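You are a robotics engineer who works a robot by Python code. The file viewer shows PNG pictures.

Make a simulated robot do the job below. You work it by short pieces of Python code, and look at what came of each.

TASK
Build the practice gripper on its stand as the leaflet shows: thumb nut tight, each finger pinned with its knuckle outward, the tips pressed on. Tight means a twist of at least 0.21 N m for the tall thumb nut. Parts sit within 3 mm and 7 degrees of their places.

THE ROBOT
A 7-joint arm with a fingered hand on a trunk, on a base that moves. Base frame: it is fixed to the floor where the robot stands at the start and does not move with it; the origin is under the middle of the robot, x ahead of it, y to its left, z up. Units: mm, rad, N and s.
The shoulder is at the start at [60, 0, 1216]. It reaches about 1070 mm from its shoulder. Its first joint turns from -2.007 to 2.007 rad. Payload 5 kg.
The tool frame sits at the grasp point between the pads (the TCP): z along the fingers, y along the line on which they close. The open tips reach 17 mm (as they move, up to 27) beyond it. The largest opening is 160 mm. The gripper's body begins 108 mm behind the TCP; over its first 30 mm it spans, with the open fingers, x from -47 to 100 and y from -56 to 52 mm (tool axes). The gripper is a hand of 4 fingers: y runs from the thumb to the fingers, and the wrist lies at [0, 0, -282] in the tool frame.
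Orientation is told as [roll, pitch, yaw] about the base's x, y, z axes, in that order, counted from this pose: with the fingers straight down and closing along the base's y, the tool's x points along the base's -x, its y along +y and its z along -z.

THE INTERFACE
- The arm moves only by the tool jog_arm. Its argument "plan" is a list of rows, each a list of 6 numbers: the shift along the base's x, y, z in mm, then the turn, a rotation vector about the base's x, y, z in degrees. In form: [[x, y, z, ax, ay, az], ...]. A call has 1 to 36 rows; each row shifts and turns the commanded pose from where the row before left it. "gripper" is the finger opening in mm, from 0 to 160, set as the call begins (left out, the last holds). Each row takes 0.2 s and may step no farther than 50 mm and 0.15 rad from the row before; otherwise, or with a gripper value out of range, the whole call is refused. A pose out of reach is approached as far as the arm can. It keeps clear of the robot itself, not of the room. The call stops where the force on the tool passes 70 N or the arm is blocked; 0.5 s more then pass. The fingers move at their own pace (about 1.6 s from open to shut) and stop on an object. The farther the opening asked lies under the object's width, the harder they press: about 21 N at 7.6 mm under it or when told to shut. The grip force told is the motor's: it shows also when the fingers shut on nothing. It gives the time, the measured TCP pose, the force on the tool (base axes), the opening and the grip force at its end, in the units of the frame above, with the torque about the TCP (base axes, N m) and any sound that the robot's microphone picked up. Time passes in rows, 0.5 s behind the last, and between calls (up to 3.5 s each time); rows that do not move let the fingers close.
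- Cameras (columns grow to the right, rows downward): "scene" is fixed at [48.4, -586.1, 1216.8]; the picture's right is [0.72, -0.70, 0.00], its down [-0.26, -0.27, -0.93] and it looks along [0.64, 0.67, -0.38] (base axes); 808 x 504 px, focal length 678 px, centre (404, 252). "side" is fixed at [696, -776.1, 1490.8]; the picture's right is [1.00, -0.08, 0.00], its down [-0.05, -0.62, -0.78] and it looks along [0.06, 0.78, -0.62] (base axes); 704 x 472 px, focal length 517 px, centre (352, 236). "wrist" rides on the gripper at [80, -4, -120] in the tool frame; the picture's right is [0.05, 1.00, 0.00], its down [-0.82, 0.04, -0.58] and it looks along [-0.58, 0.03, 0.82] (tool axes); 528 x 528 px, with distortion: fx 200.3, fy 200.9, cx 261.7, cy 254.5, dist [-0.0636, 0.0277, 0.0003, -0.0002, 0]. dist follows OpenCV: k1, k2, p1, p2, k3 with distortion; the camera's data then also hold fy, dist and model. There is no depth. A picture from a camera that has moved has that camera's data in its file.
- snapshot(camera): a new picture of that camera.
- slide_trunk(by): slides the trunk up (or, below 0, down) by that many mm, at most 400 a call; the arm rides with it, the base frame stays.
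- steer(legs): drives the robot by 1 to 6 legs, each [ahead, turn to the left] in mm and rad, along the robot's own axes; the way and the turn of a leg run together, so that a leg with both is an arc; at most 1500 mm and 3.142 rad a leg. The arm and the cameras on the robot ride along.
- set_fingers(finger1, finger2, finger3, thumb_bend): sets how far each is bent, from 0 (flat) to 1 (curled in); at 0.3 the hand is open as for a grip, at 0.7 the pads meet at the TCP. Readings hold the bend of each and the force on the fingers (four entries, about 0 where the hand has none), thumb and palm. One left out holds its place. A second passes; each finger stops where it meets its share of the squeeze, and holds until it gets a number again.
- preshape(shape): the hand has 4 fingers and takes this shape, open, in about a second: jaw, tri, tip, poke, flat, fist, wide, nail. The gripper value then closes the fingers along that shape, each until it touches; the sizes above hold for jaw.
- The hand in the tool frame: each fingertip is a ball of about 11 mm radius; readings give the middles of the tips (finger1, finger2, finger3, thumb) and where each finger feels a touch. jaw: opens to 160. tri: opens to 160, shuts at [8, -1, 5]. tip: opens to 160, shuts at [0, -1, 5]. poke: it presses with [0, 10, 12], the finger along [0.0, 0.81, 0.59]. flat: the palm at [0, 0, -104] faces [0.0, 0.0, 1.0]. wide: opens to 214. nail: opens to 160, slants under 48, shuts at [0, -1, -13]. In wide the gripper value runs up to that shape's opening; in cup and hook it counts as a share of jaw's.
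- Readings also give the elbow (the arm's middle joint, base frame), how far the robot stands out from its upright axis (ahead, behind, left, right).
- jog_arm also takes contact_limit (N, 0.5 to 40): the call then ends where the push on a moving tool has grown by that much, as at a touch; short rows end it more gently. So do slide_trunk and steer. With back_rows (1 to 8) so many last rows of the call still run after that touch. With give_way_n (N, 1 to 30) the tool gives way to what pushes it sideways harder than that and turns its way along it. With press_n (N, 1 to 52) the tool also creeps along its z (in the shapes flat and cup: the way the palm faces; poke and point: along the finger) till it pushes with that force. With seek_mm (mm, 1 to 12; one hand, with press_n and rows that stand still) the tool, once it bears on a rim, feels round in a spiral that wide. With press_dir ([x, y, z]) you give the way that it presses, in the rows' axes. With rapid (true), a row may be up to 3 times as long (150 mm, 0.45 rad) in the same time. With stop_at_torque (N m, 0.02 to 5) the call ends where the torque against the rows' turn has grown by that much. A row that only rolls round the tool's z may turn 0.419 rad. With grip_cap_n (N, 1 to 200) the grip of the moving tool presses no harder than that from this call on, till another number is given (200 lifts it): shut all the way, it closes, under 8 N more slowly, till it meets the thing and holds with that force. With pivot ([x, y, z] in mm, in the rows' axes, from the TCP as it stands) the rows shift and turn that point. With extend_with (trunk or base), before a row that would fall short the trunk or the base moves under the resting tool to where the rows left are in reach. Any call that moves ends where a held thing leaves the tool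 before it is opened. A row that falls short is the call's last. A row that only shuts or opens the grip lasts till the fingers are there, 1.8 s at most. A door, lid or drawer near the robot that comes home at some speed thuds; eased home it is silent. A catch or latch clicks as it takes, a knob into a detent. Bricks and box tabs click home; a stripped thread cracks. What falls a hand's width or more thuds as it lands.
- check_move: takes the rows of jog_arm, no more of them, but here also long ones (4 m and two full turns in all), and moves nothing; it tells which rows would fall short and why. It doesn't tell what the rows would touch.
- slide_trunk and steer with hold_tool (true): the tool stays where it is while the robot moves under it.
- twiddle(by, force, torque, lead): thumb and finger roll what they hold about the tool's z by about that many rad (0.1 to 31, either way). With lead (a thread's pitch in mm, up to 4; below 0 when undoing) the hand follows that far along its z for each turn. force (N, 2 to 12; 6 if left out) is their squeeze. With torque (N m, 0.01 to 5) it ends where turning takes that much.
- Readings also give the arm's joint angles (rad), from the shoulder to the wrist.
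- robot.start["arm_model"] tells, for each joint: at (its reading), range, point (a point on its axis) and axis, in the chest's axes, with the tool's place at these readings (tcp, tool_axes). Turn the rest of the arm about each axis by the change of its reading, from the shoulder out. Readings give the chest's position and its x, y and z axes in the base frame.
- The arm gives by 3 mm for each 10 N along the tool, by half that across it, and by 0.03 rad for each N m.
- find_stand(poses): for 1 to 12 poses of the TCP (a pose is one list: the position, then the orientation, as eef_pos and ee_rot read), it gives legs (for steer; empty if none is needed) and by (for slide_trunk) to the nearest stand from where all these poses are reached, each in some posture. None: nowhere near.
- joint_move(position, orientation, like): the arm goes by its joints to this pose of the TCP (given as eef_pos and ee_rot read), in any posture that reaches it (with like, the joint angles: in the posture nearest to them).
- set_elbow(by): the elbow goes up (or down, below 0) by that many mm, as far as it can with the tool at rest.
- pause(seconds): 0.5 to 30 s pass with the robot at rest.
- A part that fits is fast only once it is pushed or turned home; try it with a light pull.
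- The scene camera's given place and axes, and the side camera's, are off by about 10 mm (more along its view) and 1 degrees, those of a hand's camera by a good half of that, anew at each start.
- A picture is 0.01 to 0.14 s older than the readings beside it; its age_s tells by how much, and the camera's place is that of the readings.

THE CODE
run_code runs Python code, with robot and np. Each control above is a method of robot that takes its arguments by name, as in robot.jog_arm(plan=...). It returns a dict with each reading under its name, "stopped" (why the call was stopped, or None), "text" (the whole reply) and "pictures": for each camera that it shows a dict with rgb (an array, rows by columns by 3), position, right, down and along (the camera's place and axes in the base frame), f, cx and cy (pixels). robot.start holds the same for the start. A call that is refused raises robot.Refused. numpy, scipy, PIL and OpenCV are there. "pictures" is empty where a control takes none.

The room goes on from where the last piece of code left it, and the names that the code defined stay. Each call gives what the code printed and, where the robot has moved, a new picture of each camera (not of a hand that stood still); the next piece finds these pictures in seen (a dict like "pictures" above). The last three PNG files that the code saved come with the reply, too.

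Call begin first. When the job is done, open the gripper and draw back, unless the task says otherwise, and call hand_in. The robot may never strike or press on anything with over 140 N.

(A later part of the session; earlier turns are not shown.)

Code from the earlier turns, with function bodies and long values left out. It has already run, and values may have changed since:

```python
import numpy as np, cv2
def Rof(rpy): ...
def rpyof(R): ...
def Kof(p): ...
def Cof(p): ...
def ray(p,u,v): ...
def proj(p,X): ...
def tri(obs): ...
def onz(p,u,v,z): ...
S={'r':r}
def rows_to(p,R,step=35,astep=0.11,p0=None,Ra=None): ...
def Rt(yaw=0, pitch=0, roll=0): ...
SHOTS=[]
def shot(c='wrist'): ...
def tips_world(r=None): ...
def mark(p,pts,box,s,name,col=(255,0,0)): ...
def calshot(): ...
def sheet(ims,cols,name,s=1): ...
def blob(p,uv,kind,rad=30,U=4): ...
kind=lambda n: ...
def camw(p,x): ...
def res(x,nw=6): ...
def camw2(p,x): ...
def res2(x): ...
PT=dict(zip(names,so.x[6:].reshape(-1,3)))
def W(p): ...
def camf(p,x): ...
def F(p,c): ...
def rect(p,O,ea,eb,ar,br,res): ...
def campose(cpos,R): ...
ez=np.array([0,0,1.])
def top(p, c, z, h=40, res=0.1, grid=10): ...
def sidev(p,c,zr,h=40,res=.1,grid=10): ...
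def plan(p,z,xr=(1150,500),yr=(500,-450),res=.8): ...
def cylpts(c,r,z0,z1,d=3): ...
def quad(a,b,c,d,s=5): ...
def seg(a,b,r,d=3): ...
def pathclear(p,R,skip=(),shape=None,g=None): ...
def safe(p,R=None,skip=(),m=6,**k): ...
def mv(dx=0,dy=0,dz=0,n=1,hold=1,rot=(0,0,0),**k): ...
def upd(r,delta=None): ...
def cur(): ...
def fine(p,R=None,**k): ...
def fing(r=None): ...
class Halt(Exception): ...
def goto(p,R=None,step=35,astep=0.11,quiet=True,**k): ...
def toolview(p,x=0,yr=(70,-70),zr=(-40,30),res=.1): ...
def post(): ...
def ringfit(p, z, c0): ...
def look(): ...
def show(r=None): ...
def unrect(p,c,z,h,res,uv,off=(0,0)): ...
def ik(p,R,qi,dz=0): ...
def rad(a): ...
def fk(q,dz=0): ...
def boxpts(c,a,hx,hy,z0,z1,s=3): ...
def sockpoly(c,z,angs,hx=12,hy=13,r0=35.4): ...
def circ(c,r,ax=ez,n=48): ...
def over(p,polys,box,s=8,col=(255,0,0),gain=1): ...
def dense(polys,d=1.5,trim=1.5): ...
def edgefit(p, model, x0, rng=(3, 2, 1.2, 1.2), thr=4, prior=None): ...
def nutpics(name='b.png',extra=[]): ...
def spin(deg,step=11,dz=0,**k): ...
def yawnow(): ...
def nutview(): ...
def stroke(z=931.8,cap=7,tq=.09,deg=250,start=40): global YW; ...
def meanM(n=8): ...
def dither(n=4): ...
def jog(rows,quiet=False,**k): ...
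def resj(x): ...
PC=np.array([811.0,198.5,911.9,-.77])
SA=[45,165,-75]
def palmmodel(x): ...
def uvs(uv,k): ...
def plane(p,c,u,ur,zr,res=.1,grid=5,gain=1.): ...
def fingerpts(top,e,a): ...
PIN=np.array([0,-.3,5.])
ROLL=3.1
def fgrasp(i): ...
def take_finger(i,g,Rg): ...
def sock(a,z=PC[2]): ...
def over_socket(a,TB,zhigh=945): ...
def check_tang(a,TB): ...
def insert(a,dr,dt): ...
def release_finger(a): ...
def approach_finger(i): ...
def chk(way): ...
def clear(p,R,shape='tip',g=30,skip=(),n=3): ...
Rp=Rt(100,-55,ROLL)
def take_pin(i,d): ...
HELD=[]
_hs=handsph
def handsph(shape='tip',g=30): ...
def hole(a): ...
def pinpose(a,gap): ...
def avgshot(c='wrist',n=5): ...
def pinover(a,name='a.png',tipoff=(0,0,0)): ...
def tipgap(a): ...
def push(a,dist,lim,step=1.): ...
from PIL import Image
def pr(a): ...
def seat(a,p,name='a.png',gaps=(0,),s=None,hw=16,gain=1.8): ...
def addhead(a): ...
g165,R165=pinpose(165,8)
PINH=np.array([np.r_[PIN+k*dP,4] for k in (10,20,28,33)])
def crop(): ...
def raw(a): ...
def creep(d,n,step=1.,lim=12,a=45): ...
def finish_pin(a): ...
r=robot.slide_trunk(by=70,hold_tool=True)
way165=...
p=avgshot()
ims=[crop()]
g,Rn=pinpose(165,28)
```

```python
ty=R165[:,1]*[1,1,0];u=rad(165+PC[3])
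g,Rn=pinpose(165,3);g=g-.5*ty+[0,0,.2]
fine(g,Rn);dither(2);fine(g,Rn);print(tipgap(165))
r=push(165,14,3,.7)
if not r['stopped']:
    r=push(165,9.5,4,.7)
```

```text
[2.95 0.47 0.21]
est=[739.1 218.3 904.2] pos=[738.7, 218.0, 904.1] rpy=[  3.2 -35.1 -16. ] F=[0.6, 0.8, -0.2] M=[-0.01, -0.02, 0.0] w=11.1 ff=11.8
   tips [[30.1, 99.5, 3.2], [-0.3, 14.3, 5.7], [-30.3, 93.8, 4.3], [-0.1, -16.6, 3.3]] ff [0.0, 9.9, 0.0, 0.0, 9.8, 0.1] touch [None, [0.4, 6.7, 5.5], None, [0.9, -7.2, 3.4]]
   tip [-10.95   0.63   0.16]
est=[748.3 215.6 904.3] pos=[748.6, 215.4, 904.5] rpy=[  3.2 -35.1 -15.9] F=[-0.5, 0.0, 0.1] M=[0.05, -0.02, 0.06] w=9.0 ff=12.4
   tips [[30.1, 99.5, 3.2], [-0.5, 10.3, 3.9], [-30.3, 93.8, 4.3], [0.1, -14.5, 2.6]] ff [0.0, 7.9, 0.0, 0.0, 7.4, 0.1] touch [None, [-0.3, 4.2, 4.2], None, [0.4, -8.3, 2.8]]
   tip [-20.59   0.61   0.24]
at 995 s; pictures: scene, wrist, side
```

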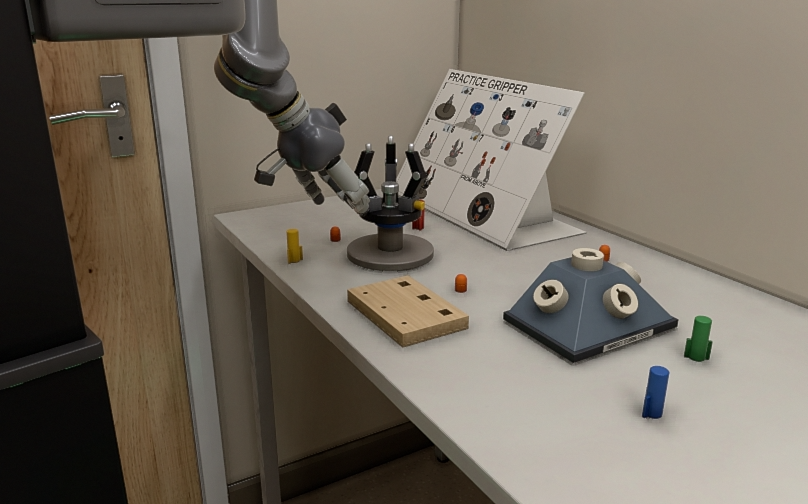

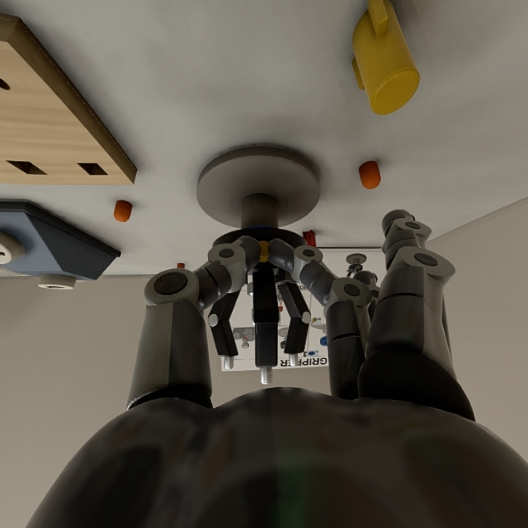

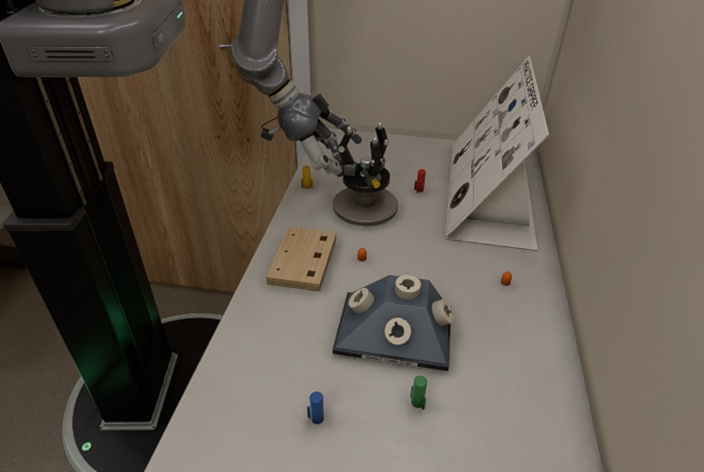

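```python
finish_pin(165)
```

```text
[ 82.78   0.5  900.37]
0 [ 81.9   0.4 900.8] F [-0.4  0.1  0. ] along 0.4 [] [-0.4, 6.7, 6.3] [-0.2, -10.4, 3.5] None
1 [ 79.9   1.5 900.8] F [ 0.2  0.  -0.2] along -0.2 [] [-0.4, 6.7, 6.3] [-0.2, -10.4, 3.5] None
2 [ 77.6   0.8 900.8] F [-0.4  0.1 -0.2] along 0.4 [] [-0.4, 6.7, 6.3] [-0.2, -10.4, 3.5] None
3 [ 77.9   1.  899.6] F [-0.6 -0.3  0.1] along 0.5 [] [-0.4, 6.7, 6.3] [-0.2, -10.4, 3.5] None
4 [ 77.4   1.3 899.7] F [-0.7 -0.3  0.1] along 0.6 [] [-0.4, 6.7, 6.3] [-0.2, -10.4, 3.5] None
5 [ 77.8   1.5 899.4] F [-1.5  0.5  0.3] along 1.6 [] [0.6, 7.7, 5.7] [-0.6, -9.6, 3.3] None
6 [ 75.2  -0.1 899.5] F [-0.5  0.1  0.2] along 0.5 [] [0.0, 7.2, 5.6] [-0.6, -9.6, 3.3] None
7 [ 74.2   0.7 900.4] F [-0.5  0.  -0.3] along 0.5 [] [0.0, 7.2, 5.6] [-0.6, -9.6, 3.3] None
8 [ 73.1   0.1 901.3] F [-2.3  0.4  0.6] along 2.3 [] [0.0, 7.2, 5.6] [-0.6, -9.6, 3.3] None
9 [ 72.7   0.2 901.8] F [-4.4  0.9  0.1] along 4.5 [] [0.0, 7.2, 5.6] [0.7, -9.2, 2.3] None
10 [ 72.7   0.2 901.7] F [-4.9  1.1  0.2] along 5.0 [] [0.0, 7.2, 5.6] [0.7, -9.2, 2.3] None
11 [ 72.7   0.9 899.8] F [-6.9  2.4  0.5] along 7.3 [] [0.0, 7.2, 5.6] [0.7, -9.2, 2.3] None
12 [ 72.7   0.7 899.8] F [-7.7  2.3  0.2] along 8.1 [] [0.0, 7.2, 5.6] [0.7, -9.2, 2.3] None
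13 [ 72.5   0.5 899.9] F [-10.1   2.3   0. ] along 10.4 [] [0.0, 7.2, 5.6] [0.7, -9.2, 2.3] None
14 [ 72.4   0.6 899.9] F [-12.1   3.2   0.1] along 12.5 [] [0.0, 7.2, 5.6] [0.7, -9.2, 2.3] None
15 [ 72.3   0.8 900. ] F [-14.2   4.3  -0.2] along 14.8 [] [0.0, 7.2, 5.6] [0.7, -9.2, 2.3] None
[ 77.17   0.95 900.18]
at 1019 s; pictures: scene, wrist, side, a.png, b.png
```

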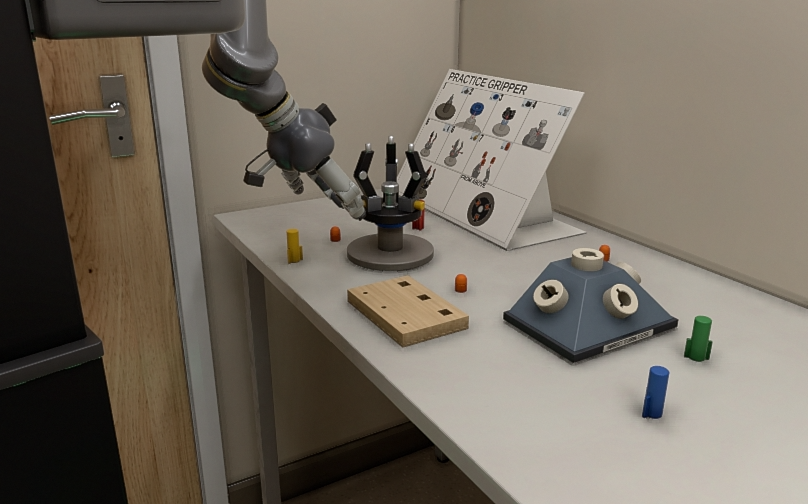

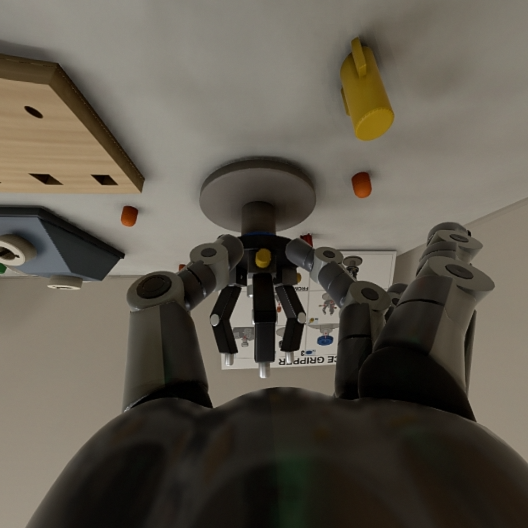

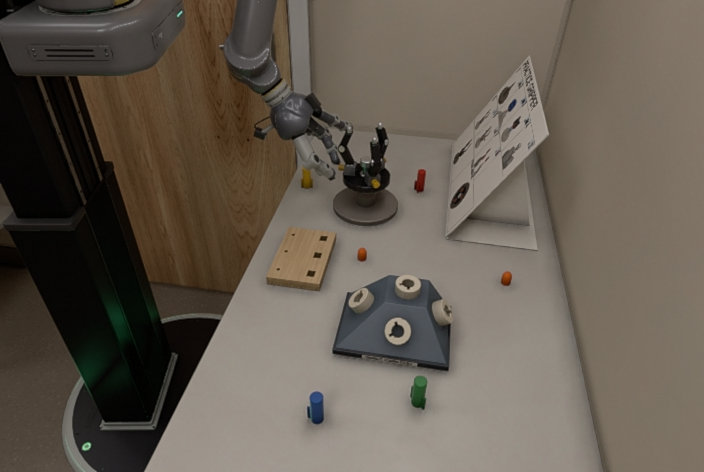

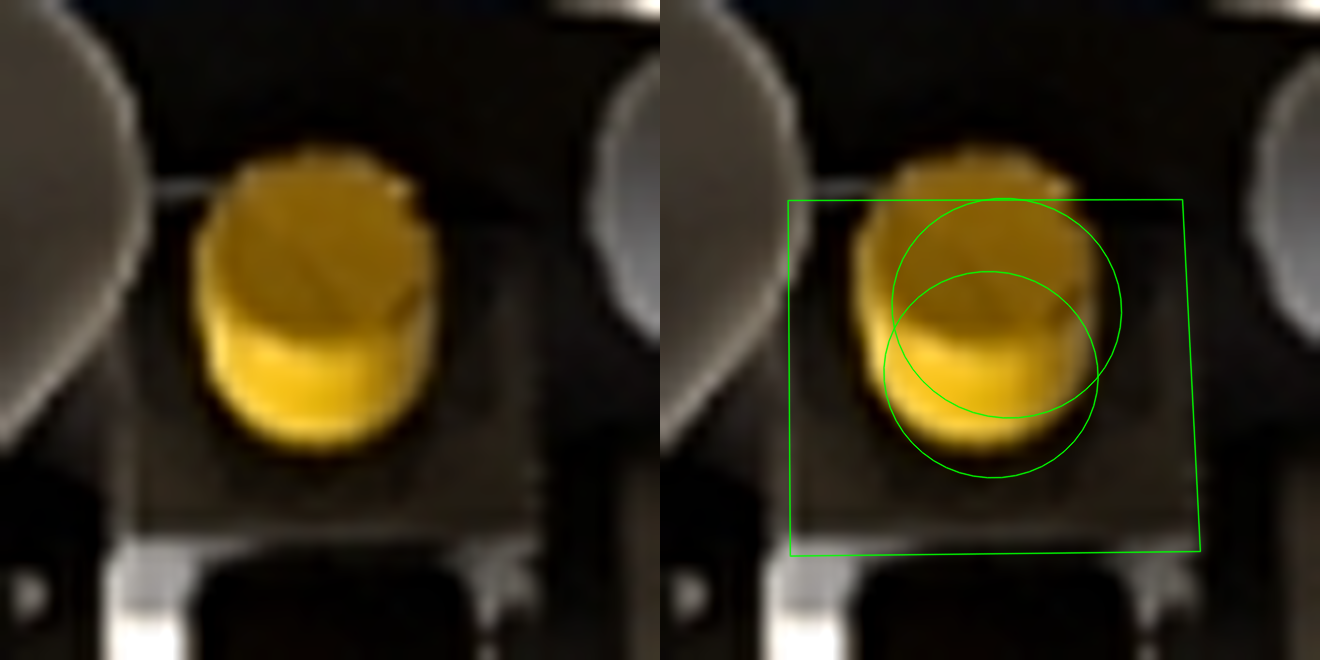

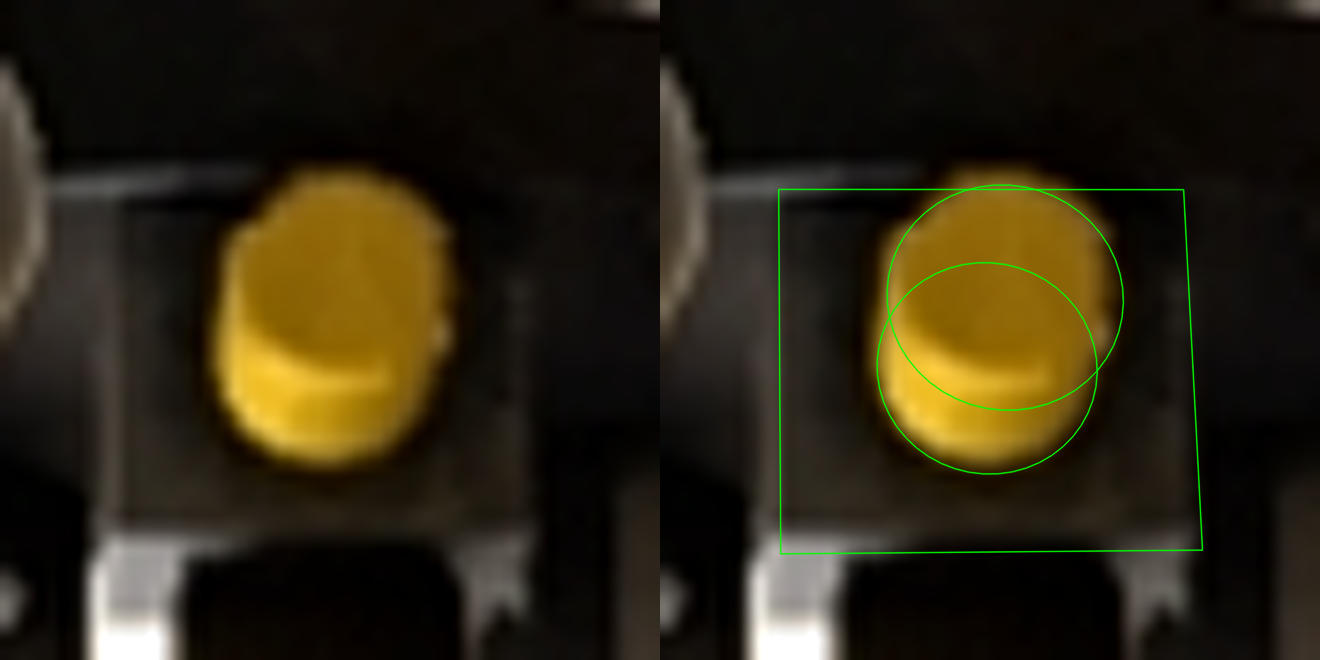

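```python
safe(pinpose(165,22)[0],R165,gripper=30,m=0,step=8)
for p_,R_ in way165[2:4][::-1]: safe(p_,R_,step=20)
safe([720,20,1000],Rt(20));show();post()
best=[]
for k in 'ABC':
    c=np.r_[PT[k][:2],811]
    L=[]
    for i,p in enumerate(SHOTS):
        if p['cam']!='wrist' or i<200: continue
        q=W(p);d=c-q['position'];dist=np.linalg.norm(d)
        if d@q['along']/dist>.62: L.append((round(dist),i,round(np.degrees(np.arcsin(-d[2]/dist)))))
    print(k,sorted(L)[:25])
```

```text
est=[ 720.1   20.2 1000.6] pos=[720.3, 20.7, 1002.0] rpy=[ 0.1  0.2 19.9] F=[0.2, -0.3, 0.6] M=[-0.05, 0.06, -0.01] w=30.8 ff=0.1
  q [0.532, 0.67, 0.351, 2.313, -0.939, 0.335, -1.473] elbow [587.9, -23.7, 1653.0] chest z 1372.9
A [(221, 322, 41), (221, 323, 41), (221, 324, 41), (221, 325, 41), (221, 326, 41), (226, 317, 40), (226, 318, 40), (226, 319, 40), (226, 320, 40), (226, 321, 40), (228, 327, 39), (228, 328, 39), (228, 329, 39), (228, 330, 39), (228, 331, 39), (233, 332, 38), (233, 333, 38), (233, 334, 38), (233, 335, 38), (233, 336, 38), (239, 312, 37), (239, 313, 37), (239, 314, 37), (239, 315, 37), (239, 316, 37)]
B [(179, 385, 54), (179, 386, 54), (179, 387, 54), (179, 388, 54), (179, 389, 54), (184, 365, 52), (184, 366, 52), (184, 367, 52), (184, 368, 52), (184, 369, 52), (195, 380, 48), (195, 381, 48), (195, 382, 48), (195, 383, 48), (195, 384, 48), (241, 352, 48), (241, 353, 48), (242, 405, 48), (242, 406, 48), (255, 296, 45), (255, 297, 45), (260, 347, 51), (260, 348, 51), (260, 349, 51), (260, 350, 51)]
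C [(450, 244, 36), (466, 317, 18), (466, 318, 18), (466, 319, 18), (466, 320, 18), (466, 321, 18), (467, 327, 18), (467, 328, 18), (467, 329, 18), (467, 330, 18), (467, 331, 18), (471, 332, 18), (471, 333, 18), (471, 334, 18), (471, 335, 18), (471, 336, 18), (476, 312, 18), (476, 313, 18), (476, 314, 18), (476, 315, 18), (476, 316, 18), (479, 217, 36), (481, 232, 25), (482, 301, 17), (482, 302, 17)]
at 1024 s; pictures: scene, wrist, side
```

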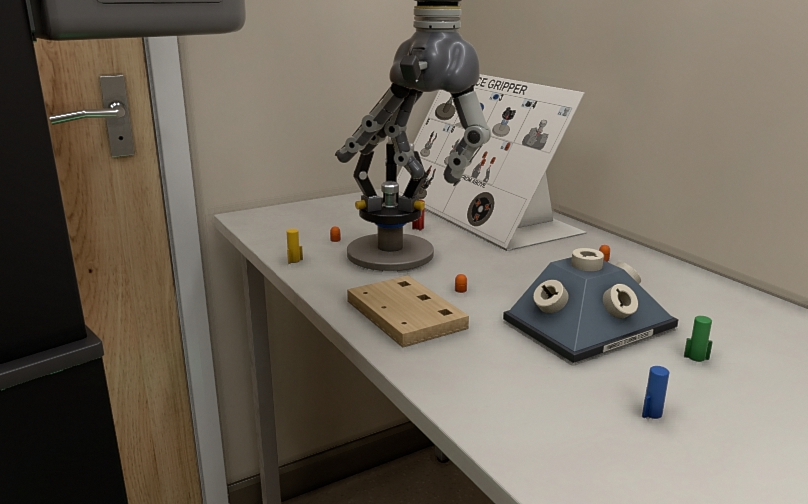

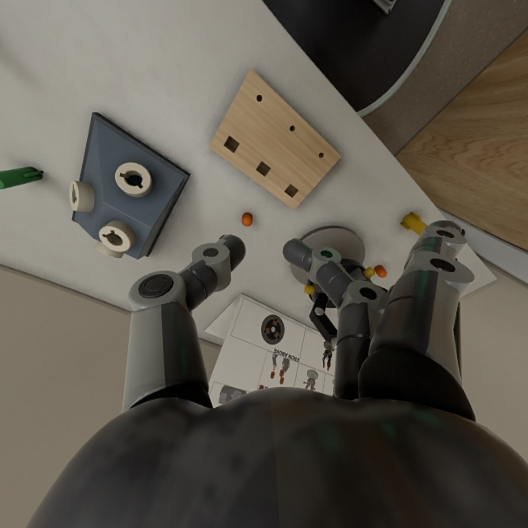

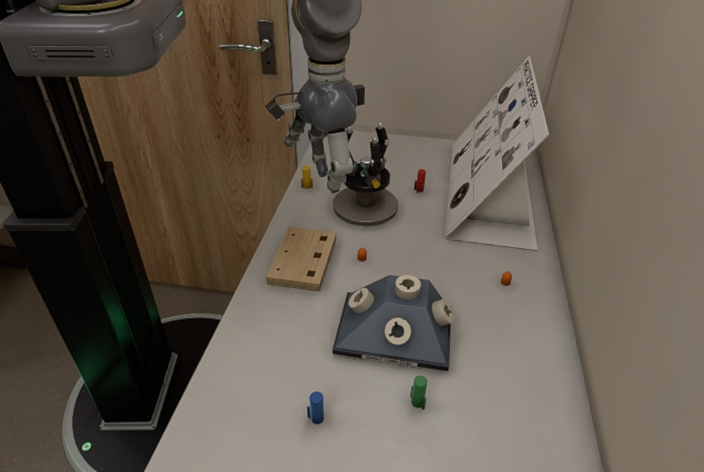

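```python
def avg(ids):
    p=dict(SHOTS[ids[-1]]);p['rgb']=np.mean([SHOTS[i]['rgb'] for i in ids],0).astype(np.uint8);return W(p)
ps=avgshot('scene',8)
ims=[sidev(avg(range(322,327)),PT['A'],(790,835),18,.1,5),sidev(avg(range(380,385)),PT['B'],(790,835),18,.1,5),sidev(ps,PT['B'],(790,835),18,.1,5),sidev(ps,PT['A'],(790,835),18,.1,5)]
sheet(ims,4,'a.png')
# leaflet step 7 from the picture taken at (900,230,1070)
c=[i for i,p in enumerate(SHOTS) if p['cam']=='wrist' and np.linalg.norm(p['tcp']-[900,230,1070])<3];print(c)
im=avg(c[-5:])['rgb'][0:140,360:500];Image.fromarray(np.rot90(im).copy()).resize((980,980),Image.BICUBIC).save('b.png')
im=ps['rgb'][125:235,345:435];Image.fromarray(im).resize((900,1100),Image.BICUBIC).save('c.png')
```

```text
[342, 343, 344, 345, 346]
at 1024 s; pictures: a.png, b.png, c.png
```

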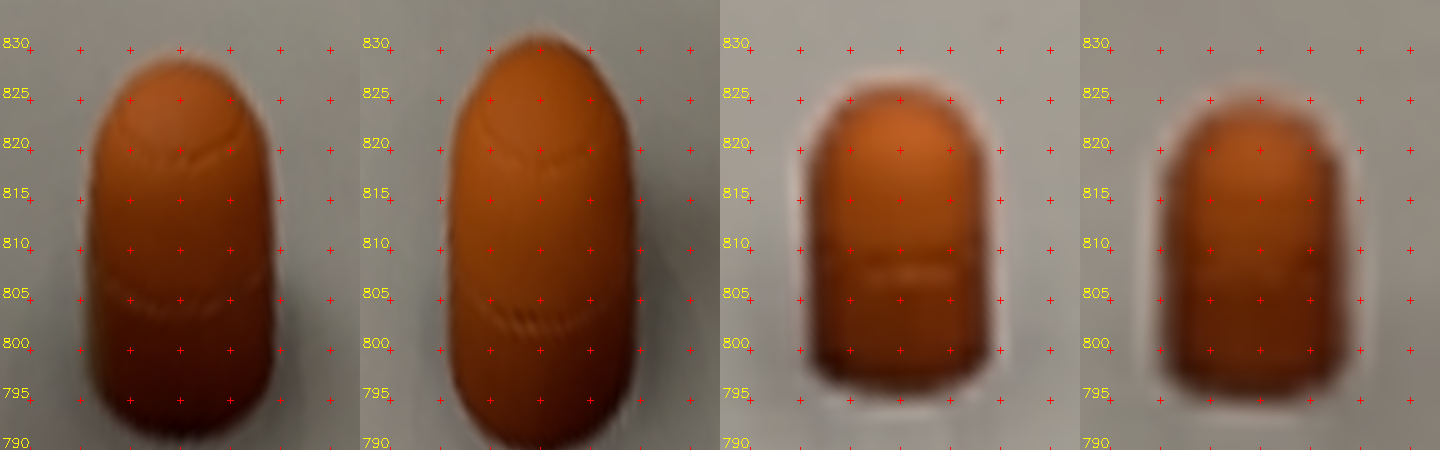

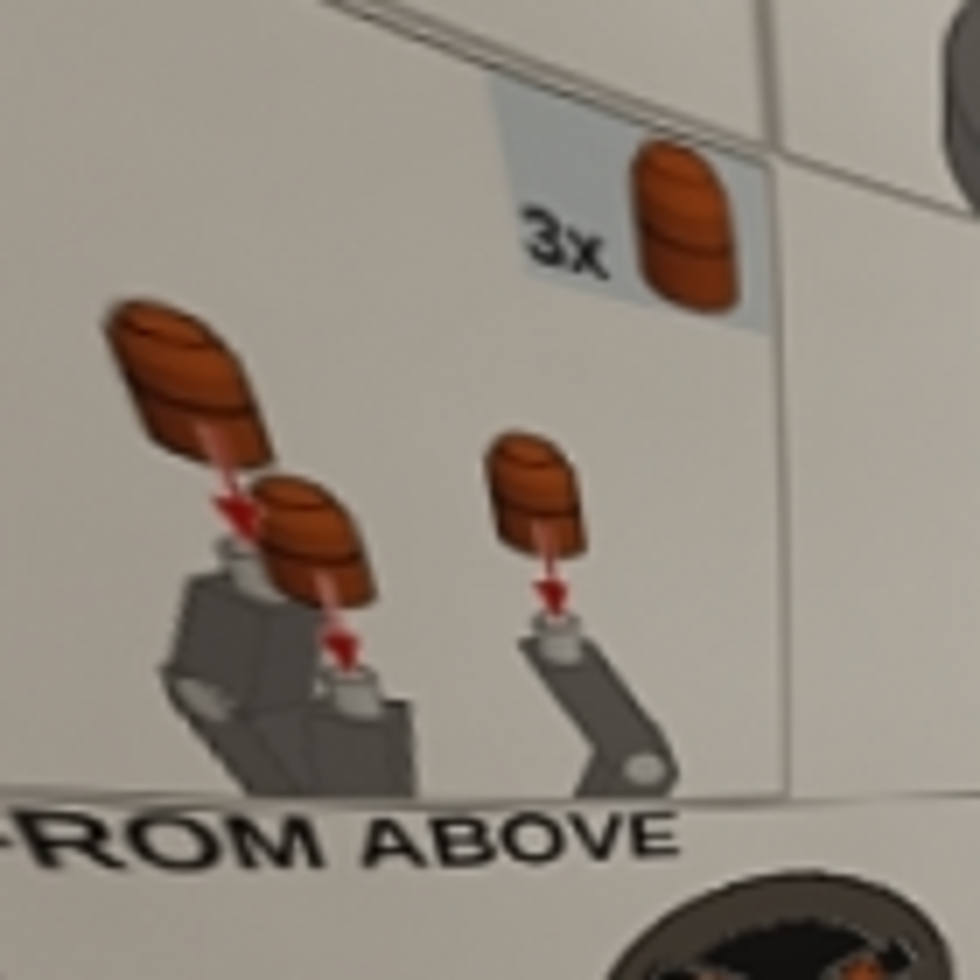

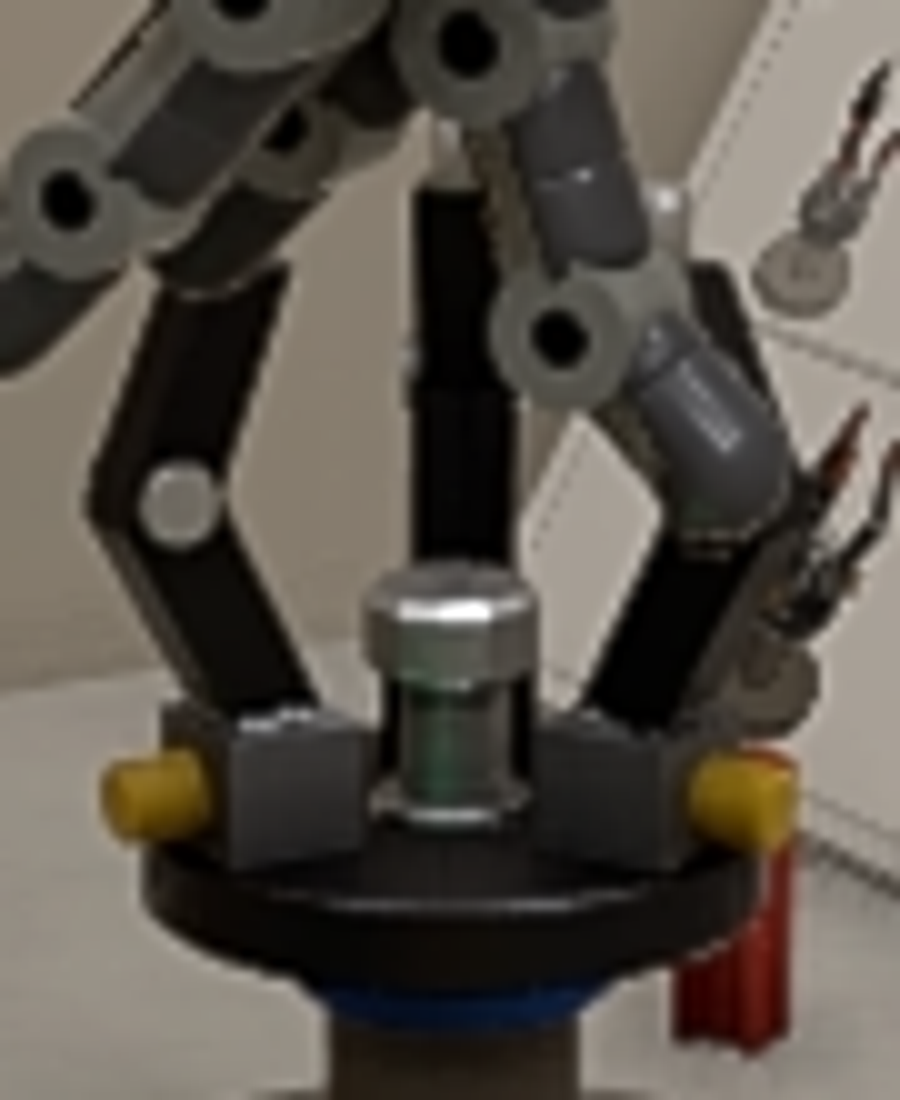

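```python
r=robot.slide_trunk(by=-150,hold_tool=True);upd(r,'reset');show();post()
safe([740,60,1050],Rt(0),gripper=70)
V=[]
for yaw,off in [(20,[0,0]),(-40,[0,0]),(-100,[0,0])]:
    R_=Rt(yaw);p_=np.r_[PC[:2]+25*rad(yaw)[:2],1035]
    print(chk([(p_,R_)])[:80])
    safe(p_,R_);dither(6);V.append(avgshot());post()
PEG={a:np.r_[PC[:2]+38.5*rad(a+PC[3])[:2],997] for a in SA}
sheet([top(p,PEG[a],997,12,.06,4) for p in V for a in SA],3,'a.png')
```

```text
est=[ 720.2   18.9 1002.6] pos=[720.2, 18.9, 1002.6] rpy=[ 0.   0.2 19.9] F=[-0.1, 0.4, 0.6] M=[0.02, -0.01, 0.0] w=30.8 ff=0.0
  q [0.948, 0.323, 0.813, 2.328, -0.595, 0.731, -1.986] elbow [462.1, 6.5, 1581.5] chest z 1223.3
every row is in reach
fingertips at the last pose, as now bent (base frame): [[7
  q [0.417, 0.51, 0.805, 1.974, -0.752, 1.009, -1.59] elbow [559.4, 42.3, 1545.3] chest z 1223.4
every row is in reach
fingertips at the last pose, as now bent (base frame): [[8
  q [0.328, 0.429, 0.614, 2.005, -0.585, 0.937, -0.696] elbow [542.2, 68.3, 1563.3] chest z 1222.6
every row is in reach
fingertips at the last pose, as now bent (base frame): [[9
  q [0.168, 0.34, 0.4, 2.079, -0.422, 0.878, 0.244] elbow [517.9, 92.5, 1576.8] chest z 1222.6
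at 1044 s; pictures: scene, wrist, side, a.png
```

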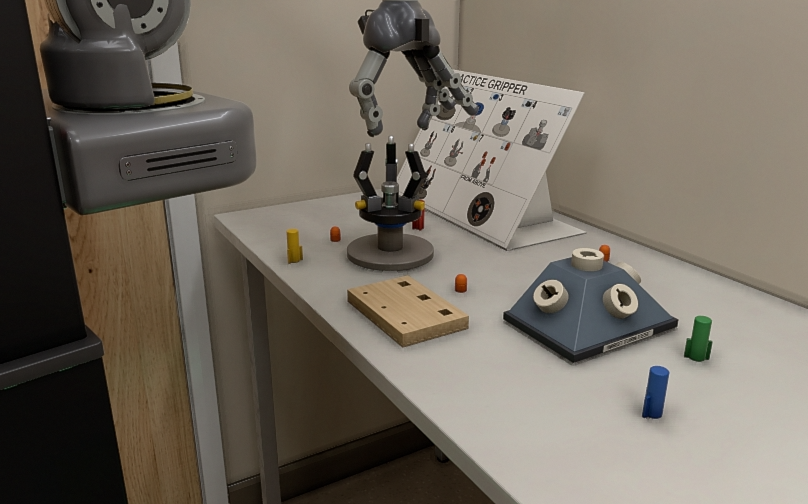

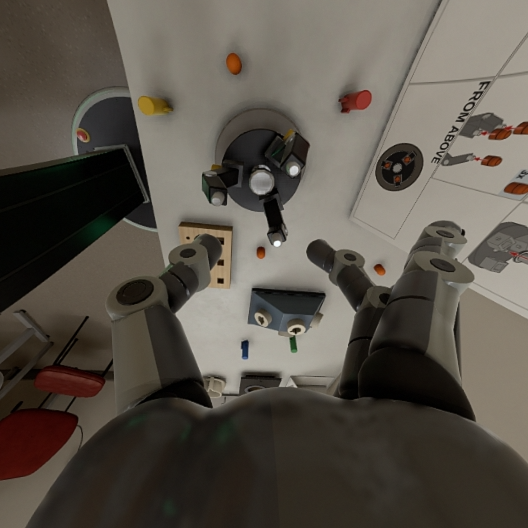

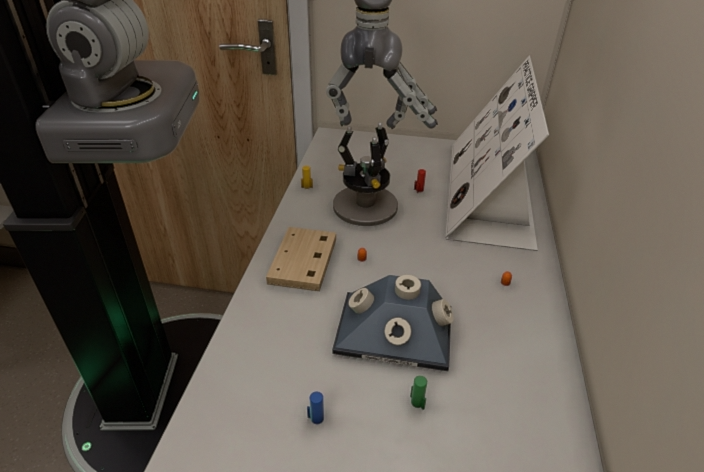

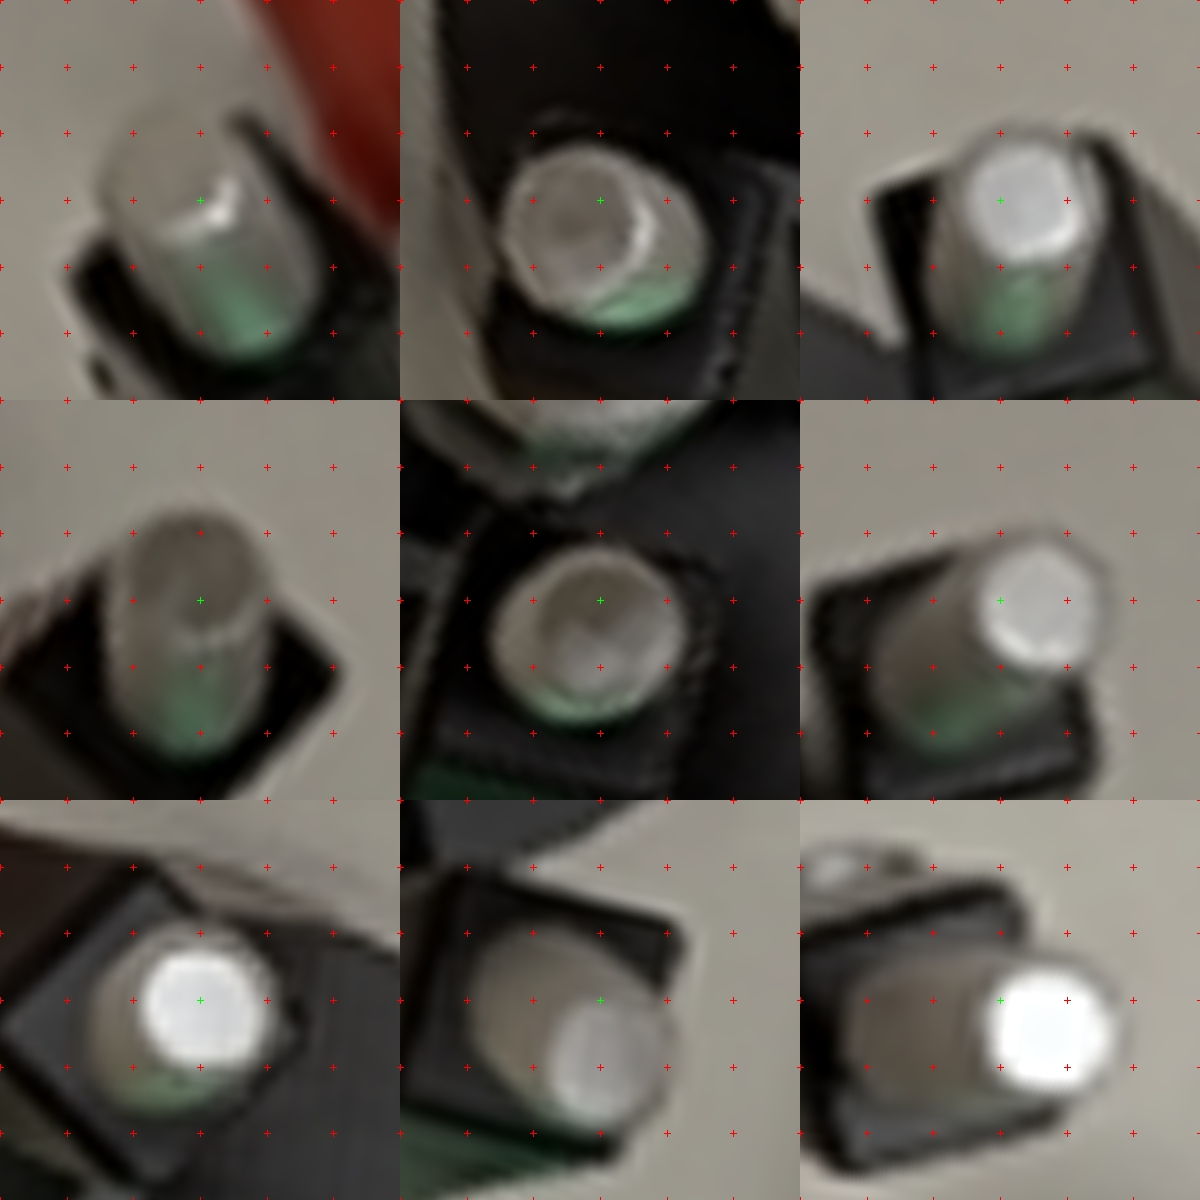

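```python
obs={45:[(170,165),(192,175),(202,210)],165:[(177,222),(203,218),(205,260)],-75:[(223,200),(238,205),(250,230)]}
PG={}
for a in SA:
    A=np.zeros((3,3));b=np.zeros(3);rays=[]
    for p,(c_,r_) in zip(V,obs[a]):
        X=PEG[a]+[(200-r_)*.06,(200-c_)*.06,0];d=X-p['position'];d/=np.linalg.norm(d);M=np.eye(3)-np.outer(d,d);A+=M;b+=M@X;rays.append((X,M))
    X=np.linalg.solve(A,b);PG[a]=X
    print(a,X.round(1),[round(np.linalg.norm(M@(X-Y)),2) for Y,M in rays],'r,t',((X[:2]-PC[:2])@rad(a+PC[3])[:2]).round(1),((X[:2]-PC[:2])@rad(a+PC[3]+90)[:2]).round(1))
ps=avgshot('scene',8);pd=avgshot('side',8)
sheet([sidev(p,PG[a],(970,1010),16,.08,5) for p in (ps,pd) for a in SA],3,'a.png')
```

```text
45 [ 837.9  226.  1001.2] [np.float64(0.56), np.float64(0.09), np.float64(0.53)] r,t 38.5 0.9
165 [ 772.   209.6 1001.1] [np.float64(0.3), np.float64(0.46), np.float64(0.68)] r,t 40.6 -0.1
-75 [ 818.9  160.2 1000.2] [np.float64(0.3), np.float64(0.18), np.float64(0.25)] r,t 39.1 -1.8
at 1044 s; pictures: a.png
```

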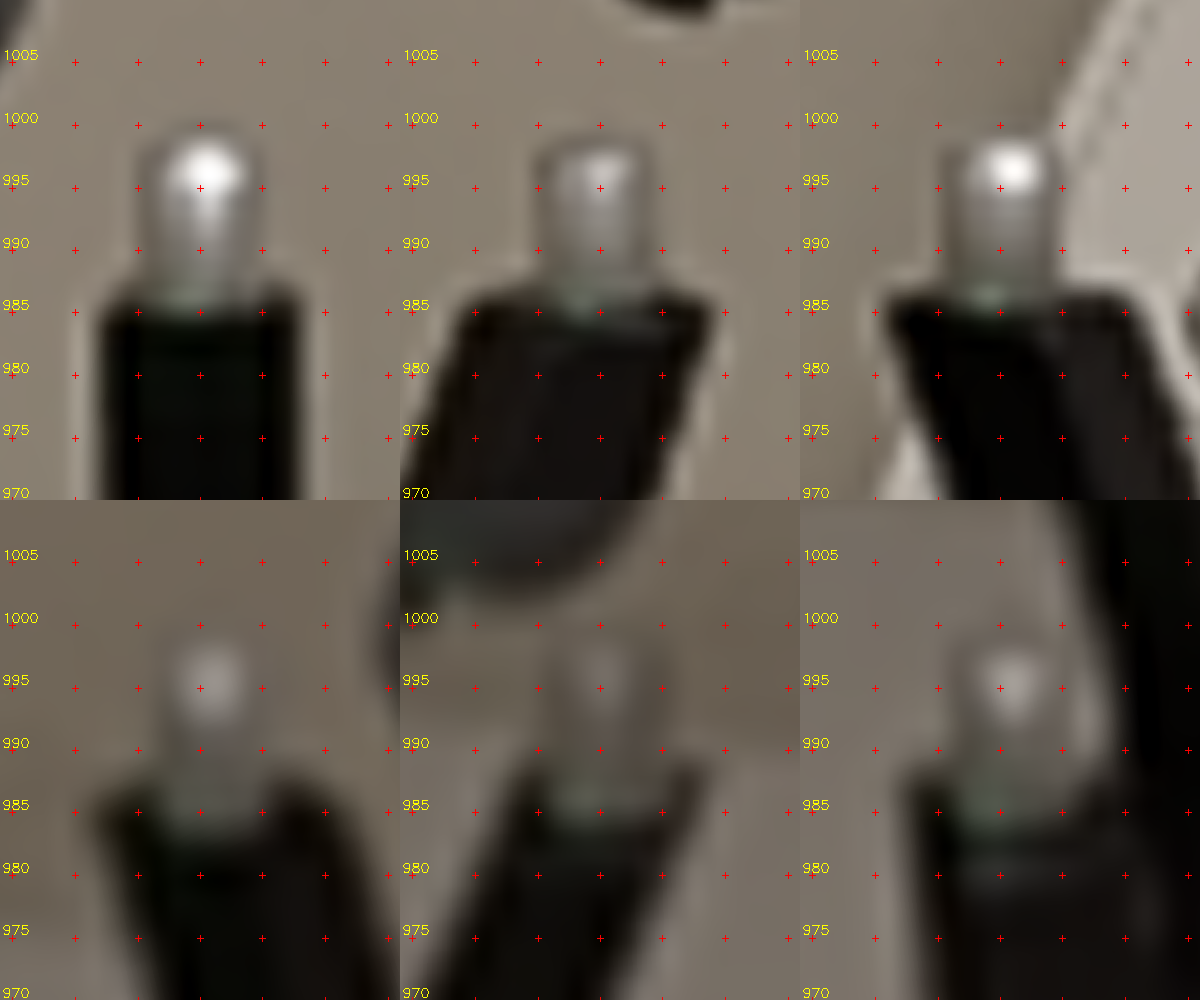

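```python
PG={45:np.array([838.2,226.0,999]),165:np.array([772.0,209.8,999]),-75:np.array([819.3,160.2,999])}
for k in 'BAC':
    print(k)
    for yaw in range(-150,91,20):
        R_=Rt(yaw,0,ROLL);g=np.r_[PT[k][:2],814.5]-R_@PIN
        print('  ',yaw,clear(g,R_,g=34,skip=('table','tip'+k),n=2))
print(_hs('tip',18).round(0).tolist())
```

```text
B
   -150 [(-0.0, 'pyr', (-30, 124, -14)), (18.9, 'rack', (0, -48, -22))]
   -130 [(11.4, 'rack', (0, -48, -22)), (17.4, 'F-75', (96, -6, -132))]
   -110 [(3.6, 'F-75', (96, -6, -132)), (8.0, 'rack', (0, -44, -16))]
   -90 [(9.0, 'rack', (0, -44, -16)), (27.1, 'F-75', (96, -6, -132))]
   -70 [(14.0, 'rack', (0, -48, -22)), (45.3, 'stand', (30, 95, 4))]
   -50 [(15.1, 'stand', (30, 95, 4)), (23.8, 'rack', (0, -48, -22))]
   -30 [(-0.4, 'stand', (30, 95, 4)), (16.6, 'palmS', (30, 108, -27))]
   -10 [(5.3, 'stand', (30, 95, 4)), (20.2, 'palmS', (30, 114, -22))]
   10 [(-0.9, 'stand', (-30, 95, 4)), (3.6, 'rack', (30, 93, 0))]
   30 [(-10.3, 'rack', (30, 95, 4)), (10.1, 'stand', (-30, 95, 4))]
   50 [(-9.8, 'rack', (30, 95, 4)), (38.4, 'stand', (-30, 95, 4))]
   70 [(-10.8, 'rack', (30, 95, 4)), (45.8, 'F-75', (-60, 0, -145))]
   90 [(-9.5, 'rack', (-30, 95, 4)), (44.3, 'F-75', (-60, 0, -145))]
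A
   -150 [(-11.9, 'stand', (-30, 105, -30)), (-11.5, 'palmS', (-30, 70, -58))]
   -130 [(-10.5, 'palmS', (-30, 86, -50)), (-4.3, 'stand', (-30, 95, 4))]
   -110 [(3.0, 'stand', (-30, 95, 4)), (15.1, 'H45', (-30, 77, -60))]
   -90 [(22.6, 'red', (-30, 124, -14)), (23.9, 'yellow', (0, -71, -53))]
   -70 [(19.6, 'yellow', (0, -71, -53)), (22.4, 'F45', (-60, 0, -145))]
   -50 [(15.3, 'F45', (-60, 0, -145)), (25.3, 'stand', (0, -36, -6))]
   -30 [(13.8, 'palmS', (0, -71, -53)), (14.2, 'stand', (0, -39, -9))]
   -10 [(-7.5, 'palmS', (0, -71, -53)), (6.9, 'stand', (0, -39, -9))]
   10 [(-13.2, 'palmS', (0, -67, -62)), (4.8, 'stand', (0, -39, -9))]
   30 [(-5.5, 'palmS', (0, -71, -53)), (7.5, 'stand', (0, -39, -9))]
   50 [(1.0, 'F165', (96, -6, -132)), (15.3, 'stand', (0, -39, -9))]
   70 [(-12.4, 'F165', (96, -6, -132)), (7.6, 'yellow', (30, 93, 0))]
   90 [(-11.0, 'yellow', (30, 105, -30)), (2.5, 'palmS', (96, -6, -132))]
C
   -150 [(0.3, 'wall', (30, 124, -14)), (42.7, 'leaflet', (15, -25, -138))]
   -130 [(-8.1, 'wall', (30, 117, -19)), (33.6, 'leaflet', (96, -6, -132))]
   -110 [(-5.3, 'wall', (30, 117, -19)), (5.7, 'leaflet', (96, -6, -132))]
   -90 [(-7.6, 'wall', (-30, 117, -19)), (-0.3, 'leaflet', (96, -6, -132))]
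   -70 [(-7.0, 'wall', (-30, 120, -16)), (26.1, 'leaflet', (96, -6, -132))]
   -50 [(12.9, 'wall', (-30, 124, -14)), (14.3, 'leaflet', (30, 95, 4))]
   -30 [(11.7, 'leaflet', (30, 95, 4)), (42.0, 'wall', (-60, 0, -145))]
   -10 [(12.9, 'leaflet', (-30, 95, 4)), (37.3, 'wall', (-60, 0, -145))]
   10 [(9.4, 'leaflet', (30, 124, -14)), (40.4, 'wall', (-60, 0, -145))]
   30 [(16.0, 'leaflet', (-30, 124, -14)), (48.3, 'wall', (0, 0, -310))]
   50 [(21.9, 'leaflet', (-30, 124, -14)), (35.2, 'wall', (0, -71, -53))]
   70 [(28.6, 'wall', (0, -71, -53)), (41.3, 'leaflet', (-60, 0, -145))]
   90 [(31.3, 'wall', (0, -71, -53)), (32.4, 'pyr', (30, 124, -14))]
[[0.0, -22.0, 4.0, 12.0], [0.0, -24.0, 1.0, 13.0], [0.0, -26.0, -3.0, 13.0], [0.0, -29.0, -6.0, 13.0], [0.0, -31.0, -9.0, 14.0], [0.0, -34.0, -13.0, 14.0], [0.0, -36.0, -16.0, 14.0], [0.0, -36.0, -16.0, 14.0], [0.0, -42.0, -22.0, 14.0], [0.0, -47.0, -28.0, 15.0], [0.0, -53.0, -34.0, 16.0], [0.0, -58.0, -41.0, 16.0], [0.0, -64.0, -47.0, 16.0], [0.0, -69.0, -53.0, 17.0], [0.0, -69.0, -53.0, 17.0], [0.0, -65.0, -62.0, 17.0], [0.0, -61.0, -72.0, 17.0], [0.0, -57.0, -82.0, 17.0], [0.0, -53.0, -91.0, 17.0], [0.0, -49.0, -100.0, 17.0], [0.0, -45.0, -110.0, 17.0], [0.0, 19.0, 6.0, 10.0], [0.0, 22.0, 3.0, 11.0], [0.0, 25.0, -0.0, 11.0], [0.0, 28.0, -3.0, 11.0], [0.0, 31.0, -6.0, 11.0], [0.0, 34.0, -9.0, 11.0], [0.0, 38.0, -12.0, 11.0], [0.0, 38.0, -12.0, 11.0], [0.0, 40.0, -20.0, 11.0], [0.0, 42.0, -27.0, 12.0], [0.0, 44.0, -34.0, 12.0], [0.0, 47.0, -41.0, 12.0], [0.0, 49.0, -48.0, 13.0], [0.0, 51.0, -55.0, 13.0], [0.0, 51.0, -55.0, 13.0], [0.0, 49.0, -64.0, 13.0], [0.0, 47.0, -73.0, 13.0], [0.0, 45.0, -82.0, 13.0], [0.0, 42.0, -92.0, 13.0], [0.0, 40.0, -101.0, 13.0], [0.0, 38.0, -110.0, 13.0], [30.0, 124.0, -14.0, 12.0], [30.0, 121.0,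 -17.0, 12.0], [30.0, 118.0, -19.0, 12.0], [30.0, 114.0, -22.0, 12.0], [30.0, 111.0, -25.0, 13.0], [30.0, 108.0, -27.0, 13.0], [30.0, 105.0, -30.0, 13.0], [30.0, 105.0, -30.0, 13.0], [30.0, 100.0, -35.0, 13.0], [30.0, 96.0, -40.0, 13.0], [30.0, 91.0, -45.0, 13.0], [30.0, 86.0, -50.0, 13.0], [30.0, 82.0, -55.0, 13.0], [30.0, 77.0, -60.0, 13.0], [30.0, 77.0, -60.0, 13.0], [30.0, 70.0, -68.0, 13.0], [30.0, 64.0, -77.0, 13.0], [30.0, 58.0, -85.0, 13.0], [30.0, 51.0, -93.0, 13.0], [30.0, 44.0, -102.0, 13.0], [30.0, 38.0, -110.0, 13.0], [30.0, 95.0, 4.0, 12.0], [30.0, 94.0, 0.0, 12.0], [30.0, 93.0, -4.0, 12.0], [30.0, 92.0, -8.0, 12.0], [30.0, 90.0, -12.0, 13.0], [30.0, 89.0, -16.0, 13.0], [30.0, 88.0, -20.0, 13.0], [30.0, 88.0, -20.0, 13.0], [30.0, 85.0, -26.0, 13.0], [30.0, 82.0, -33.0, 13.0], [30.0, 79.0, -39.0, 13.0], [30.0, 76.0, -45.0, 13.0], [30.0, 73.0, -52.0, 13.0], [30.0, 70.0, -58.0, 13.0], [30.0, 70.0, -58.0, 13.0], [30.0, 65.0, -67.0, 13.0], [30.0, 59.0, -75.0, 13.0], [30.0, 54.0, -84.0, 13.0], [30.0, 49.0, -93.0, 13.0], [30.0, 43.0, -101.0, 13.0], [30.0, 38.0, -110.0, 13.0], [-30.0, 124.0, -14.0, 12.0], [-30.0, 121.0, -17.0, 12.0], [-30.0, 118.0, -19.0, 12.0], [-30.0, 114.0, -22.0, 12.0], [-30.0, 111.0, -25.0, 13.0], [-30.0, 108.0, -27.0, 13.0], [-30.0, 105.0, -30.0, 13.0], [-30.0, 105.0, -30.0, 13.0], [-30.0, 100.0, -35.0, 13.0], [-30.0, 96.0, -40.0, 13.0], [-30.0, 91.0, -45.0, 13.0], [-30.0, 86.0, -50.0, 13.0], [-30.0, 82.0, -55.0, 13.0], [-30.0, 77.0, -60.0, 13.0], [-30.0, 77.0, -60.0, 13.0], [-30.0, 70.0, -68.0, 13.0], [-30.0, 64.0, -77.0, 13.0], [-30.0, 58.0, -85.0, 13.0], [-30.0, 51.0, -93.0, 13.0], [-30.0, 44.0, -102.0, 13.0], [-30.0, 38.0, -110.0, 13.0], [-30.0, 95.0, 4.0, 12.0], [-30.0, 94.0, 0.0, 12.0], [-30.0, 93.0, -4.0, 12.0], [-30.0, 92.0, -8.0, 12.0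], [-30.0, 90.0, -12.0, 13.0], [-30.0, 89.0, -16.0, 13.0], [-30.0, 88.0, -20.0, 13.0], [-30.0, 88.0, -20.0, 13.0], [-30.0, 85.0, -26.0, 13.0], [-30.0, 82.0, -33.0, 13.0], [-30.0, 79.0, -39.0, 13.0], [-30.0, 76.0, -45.0, 13.0], [-30.0, 73.0, -52.0, 13.0], [-30.0, 70.0, -58.0, 13.0], [-30.0, 70.0, -58.0, 13.0], [-30.0, 65.0, -67.0, 13.0], [-30.0, 59.0, -75.0, 13.0], [-30.0, 54.0, -84.0, 13.0], [-30.0, 49.0, -93.0, 13.0], [-30.0, 43.0, -101.0, 13.0], [-30.0, 38.0, -110.0, 13.0], [-15.0, -25.0, -138.0, 38.0], [-15.0, 25.0, -138.0, 38.0], [15.0, -25.0, -138.0, 38.0], [15.0, 25.0, -138.0, 38.0], [96.0, -6.0, -132.0, 24.0], [70.0, -4.0, -140.0, 16.0], [-60.0, 0.0, -145.0, 22.0], [0.0, 0.0, -180.0, 38.0], [0.0, 0.0, -210.0, 38.0], [0.0, 0.0, -240.0, 38.0], [0.0, 0.0, -275.0, 60.0], [0.0, 0.0, -310.0, 60.0]]
at 1044 s; pictures: none, as the robot has not moved
```

```python
Rb=Rt(-70,0,ROLL)
def tipview(k,p):
    c=PT[k][:2];cc=proj(p,np.array([np.r_[c,812]]))[0].round().astype(int);hw=26;box=(cc[0]-hw,cc[1]-hw,cc[0]+hw,cc[1]+hw)
    return over(p,[circ(np.r_[c,800],9,ez),circ(np.r_[c,811.5],9,ez),circ(np.r_[c,823.5],6,ez)],box,13,(0,255,0),1.3)
def hover_tip(k,R_,z=905):
    g=np.r_[PT[k][:2],814.5]-R_@PIN
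    safe(np.r_[g[:2],z],R_,gripper=34);safe(g+[0,0,32],R_,step=12,m=4);dither(4);fine(g+[0,0,30],R_);show()
    p=avgshot();sheet([tipview(k,p),cv2.resize(top(p,PT[k],823.5,20,.07,5),(676,676))],2,'a.png')
safe([790,40,1060],Rb,gripper=34)
hover_tip('B',Rb)
```

```text
est=[785.6  18.2 849.2] pos=[784.8, 18.0, 848.4] rpy=[  3.   -0.2 -70.1] F=[0.0, 0.9, -0.5] M=[0.01, 0.01, 0.0] w=33.6 ff=0.0
at 1052 s; pictures: scene, wrist, side, a.png
```

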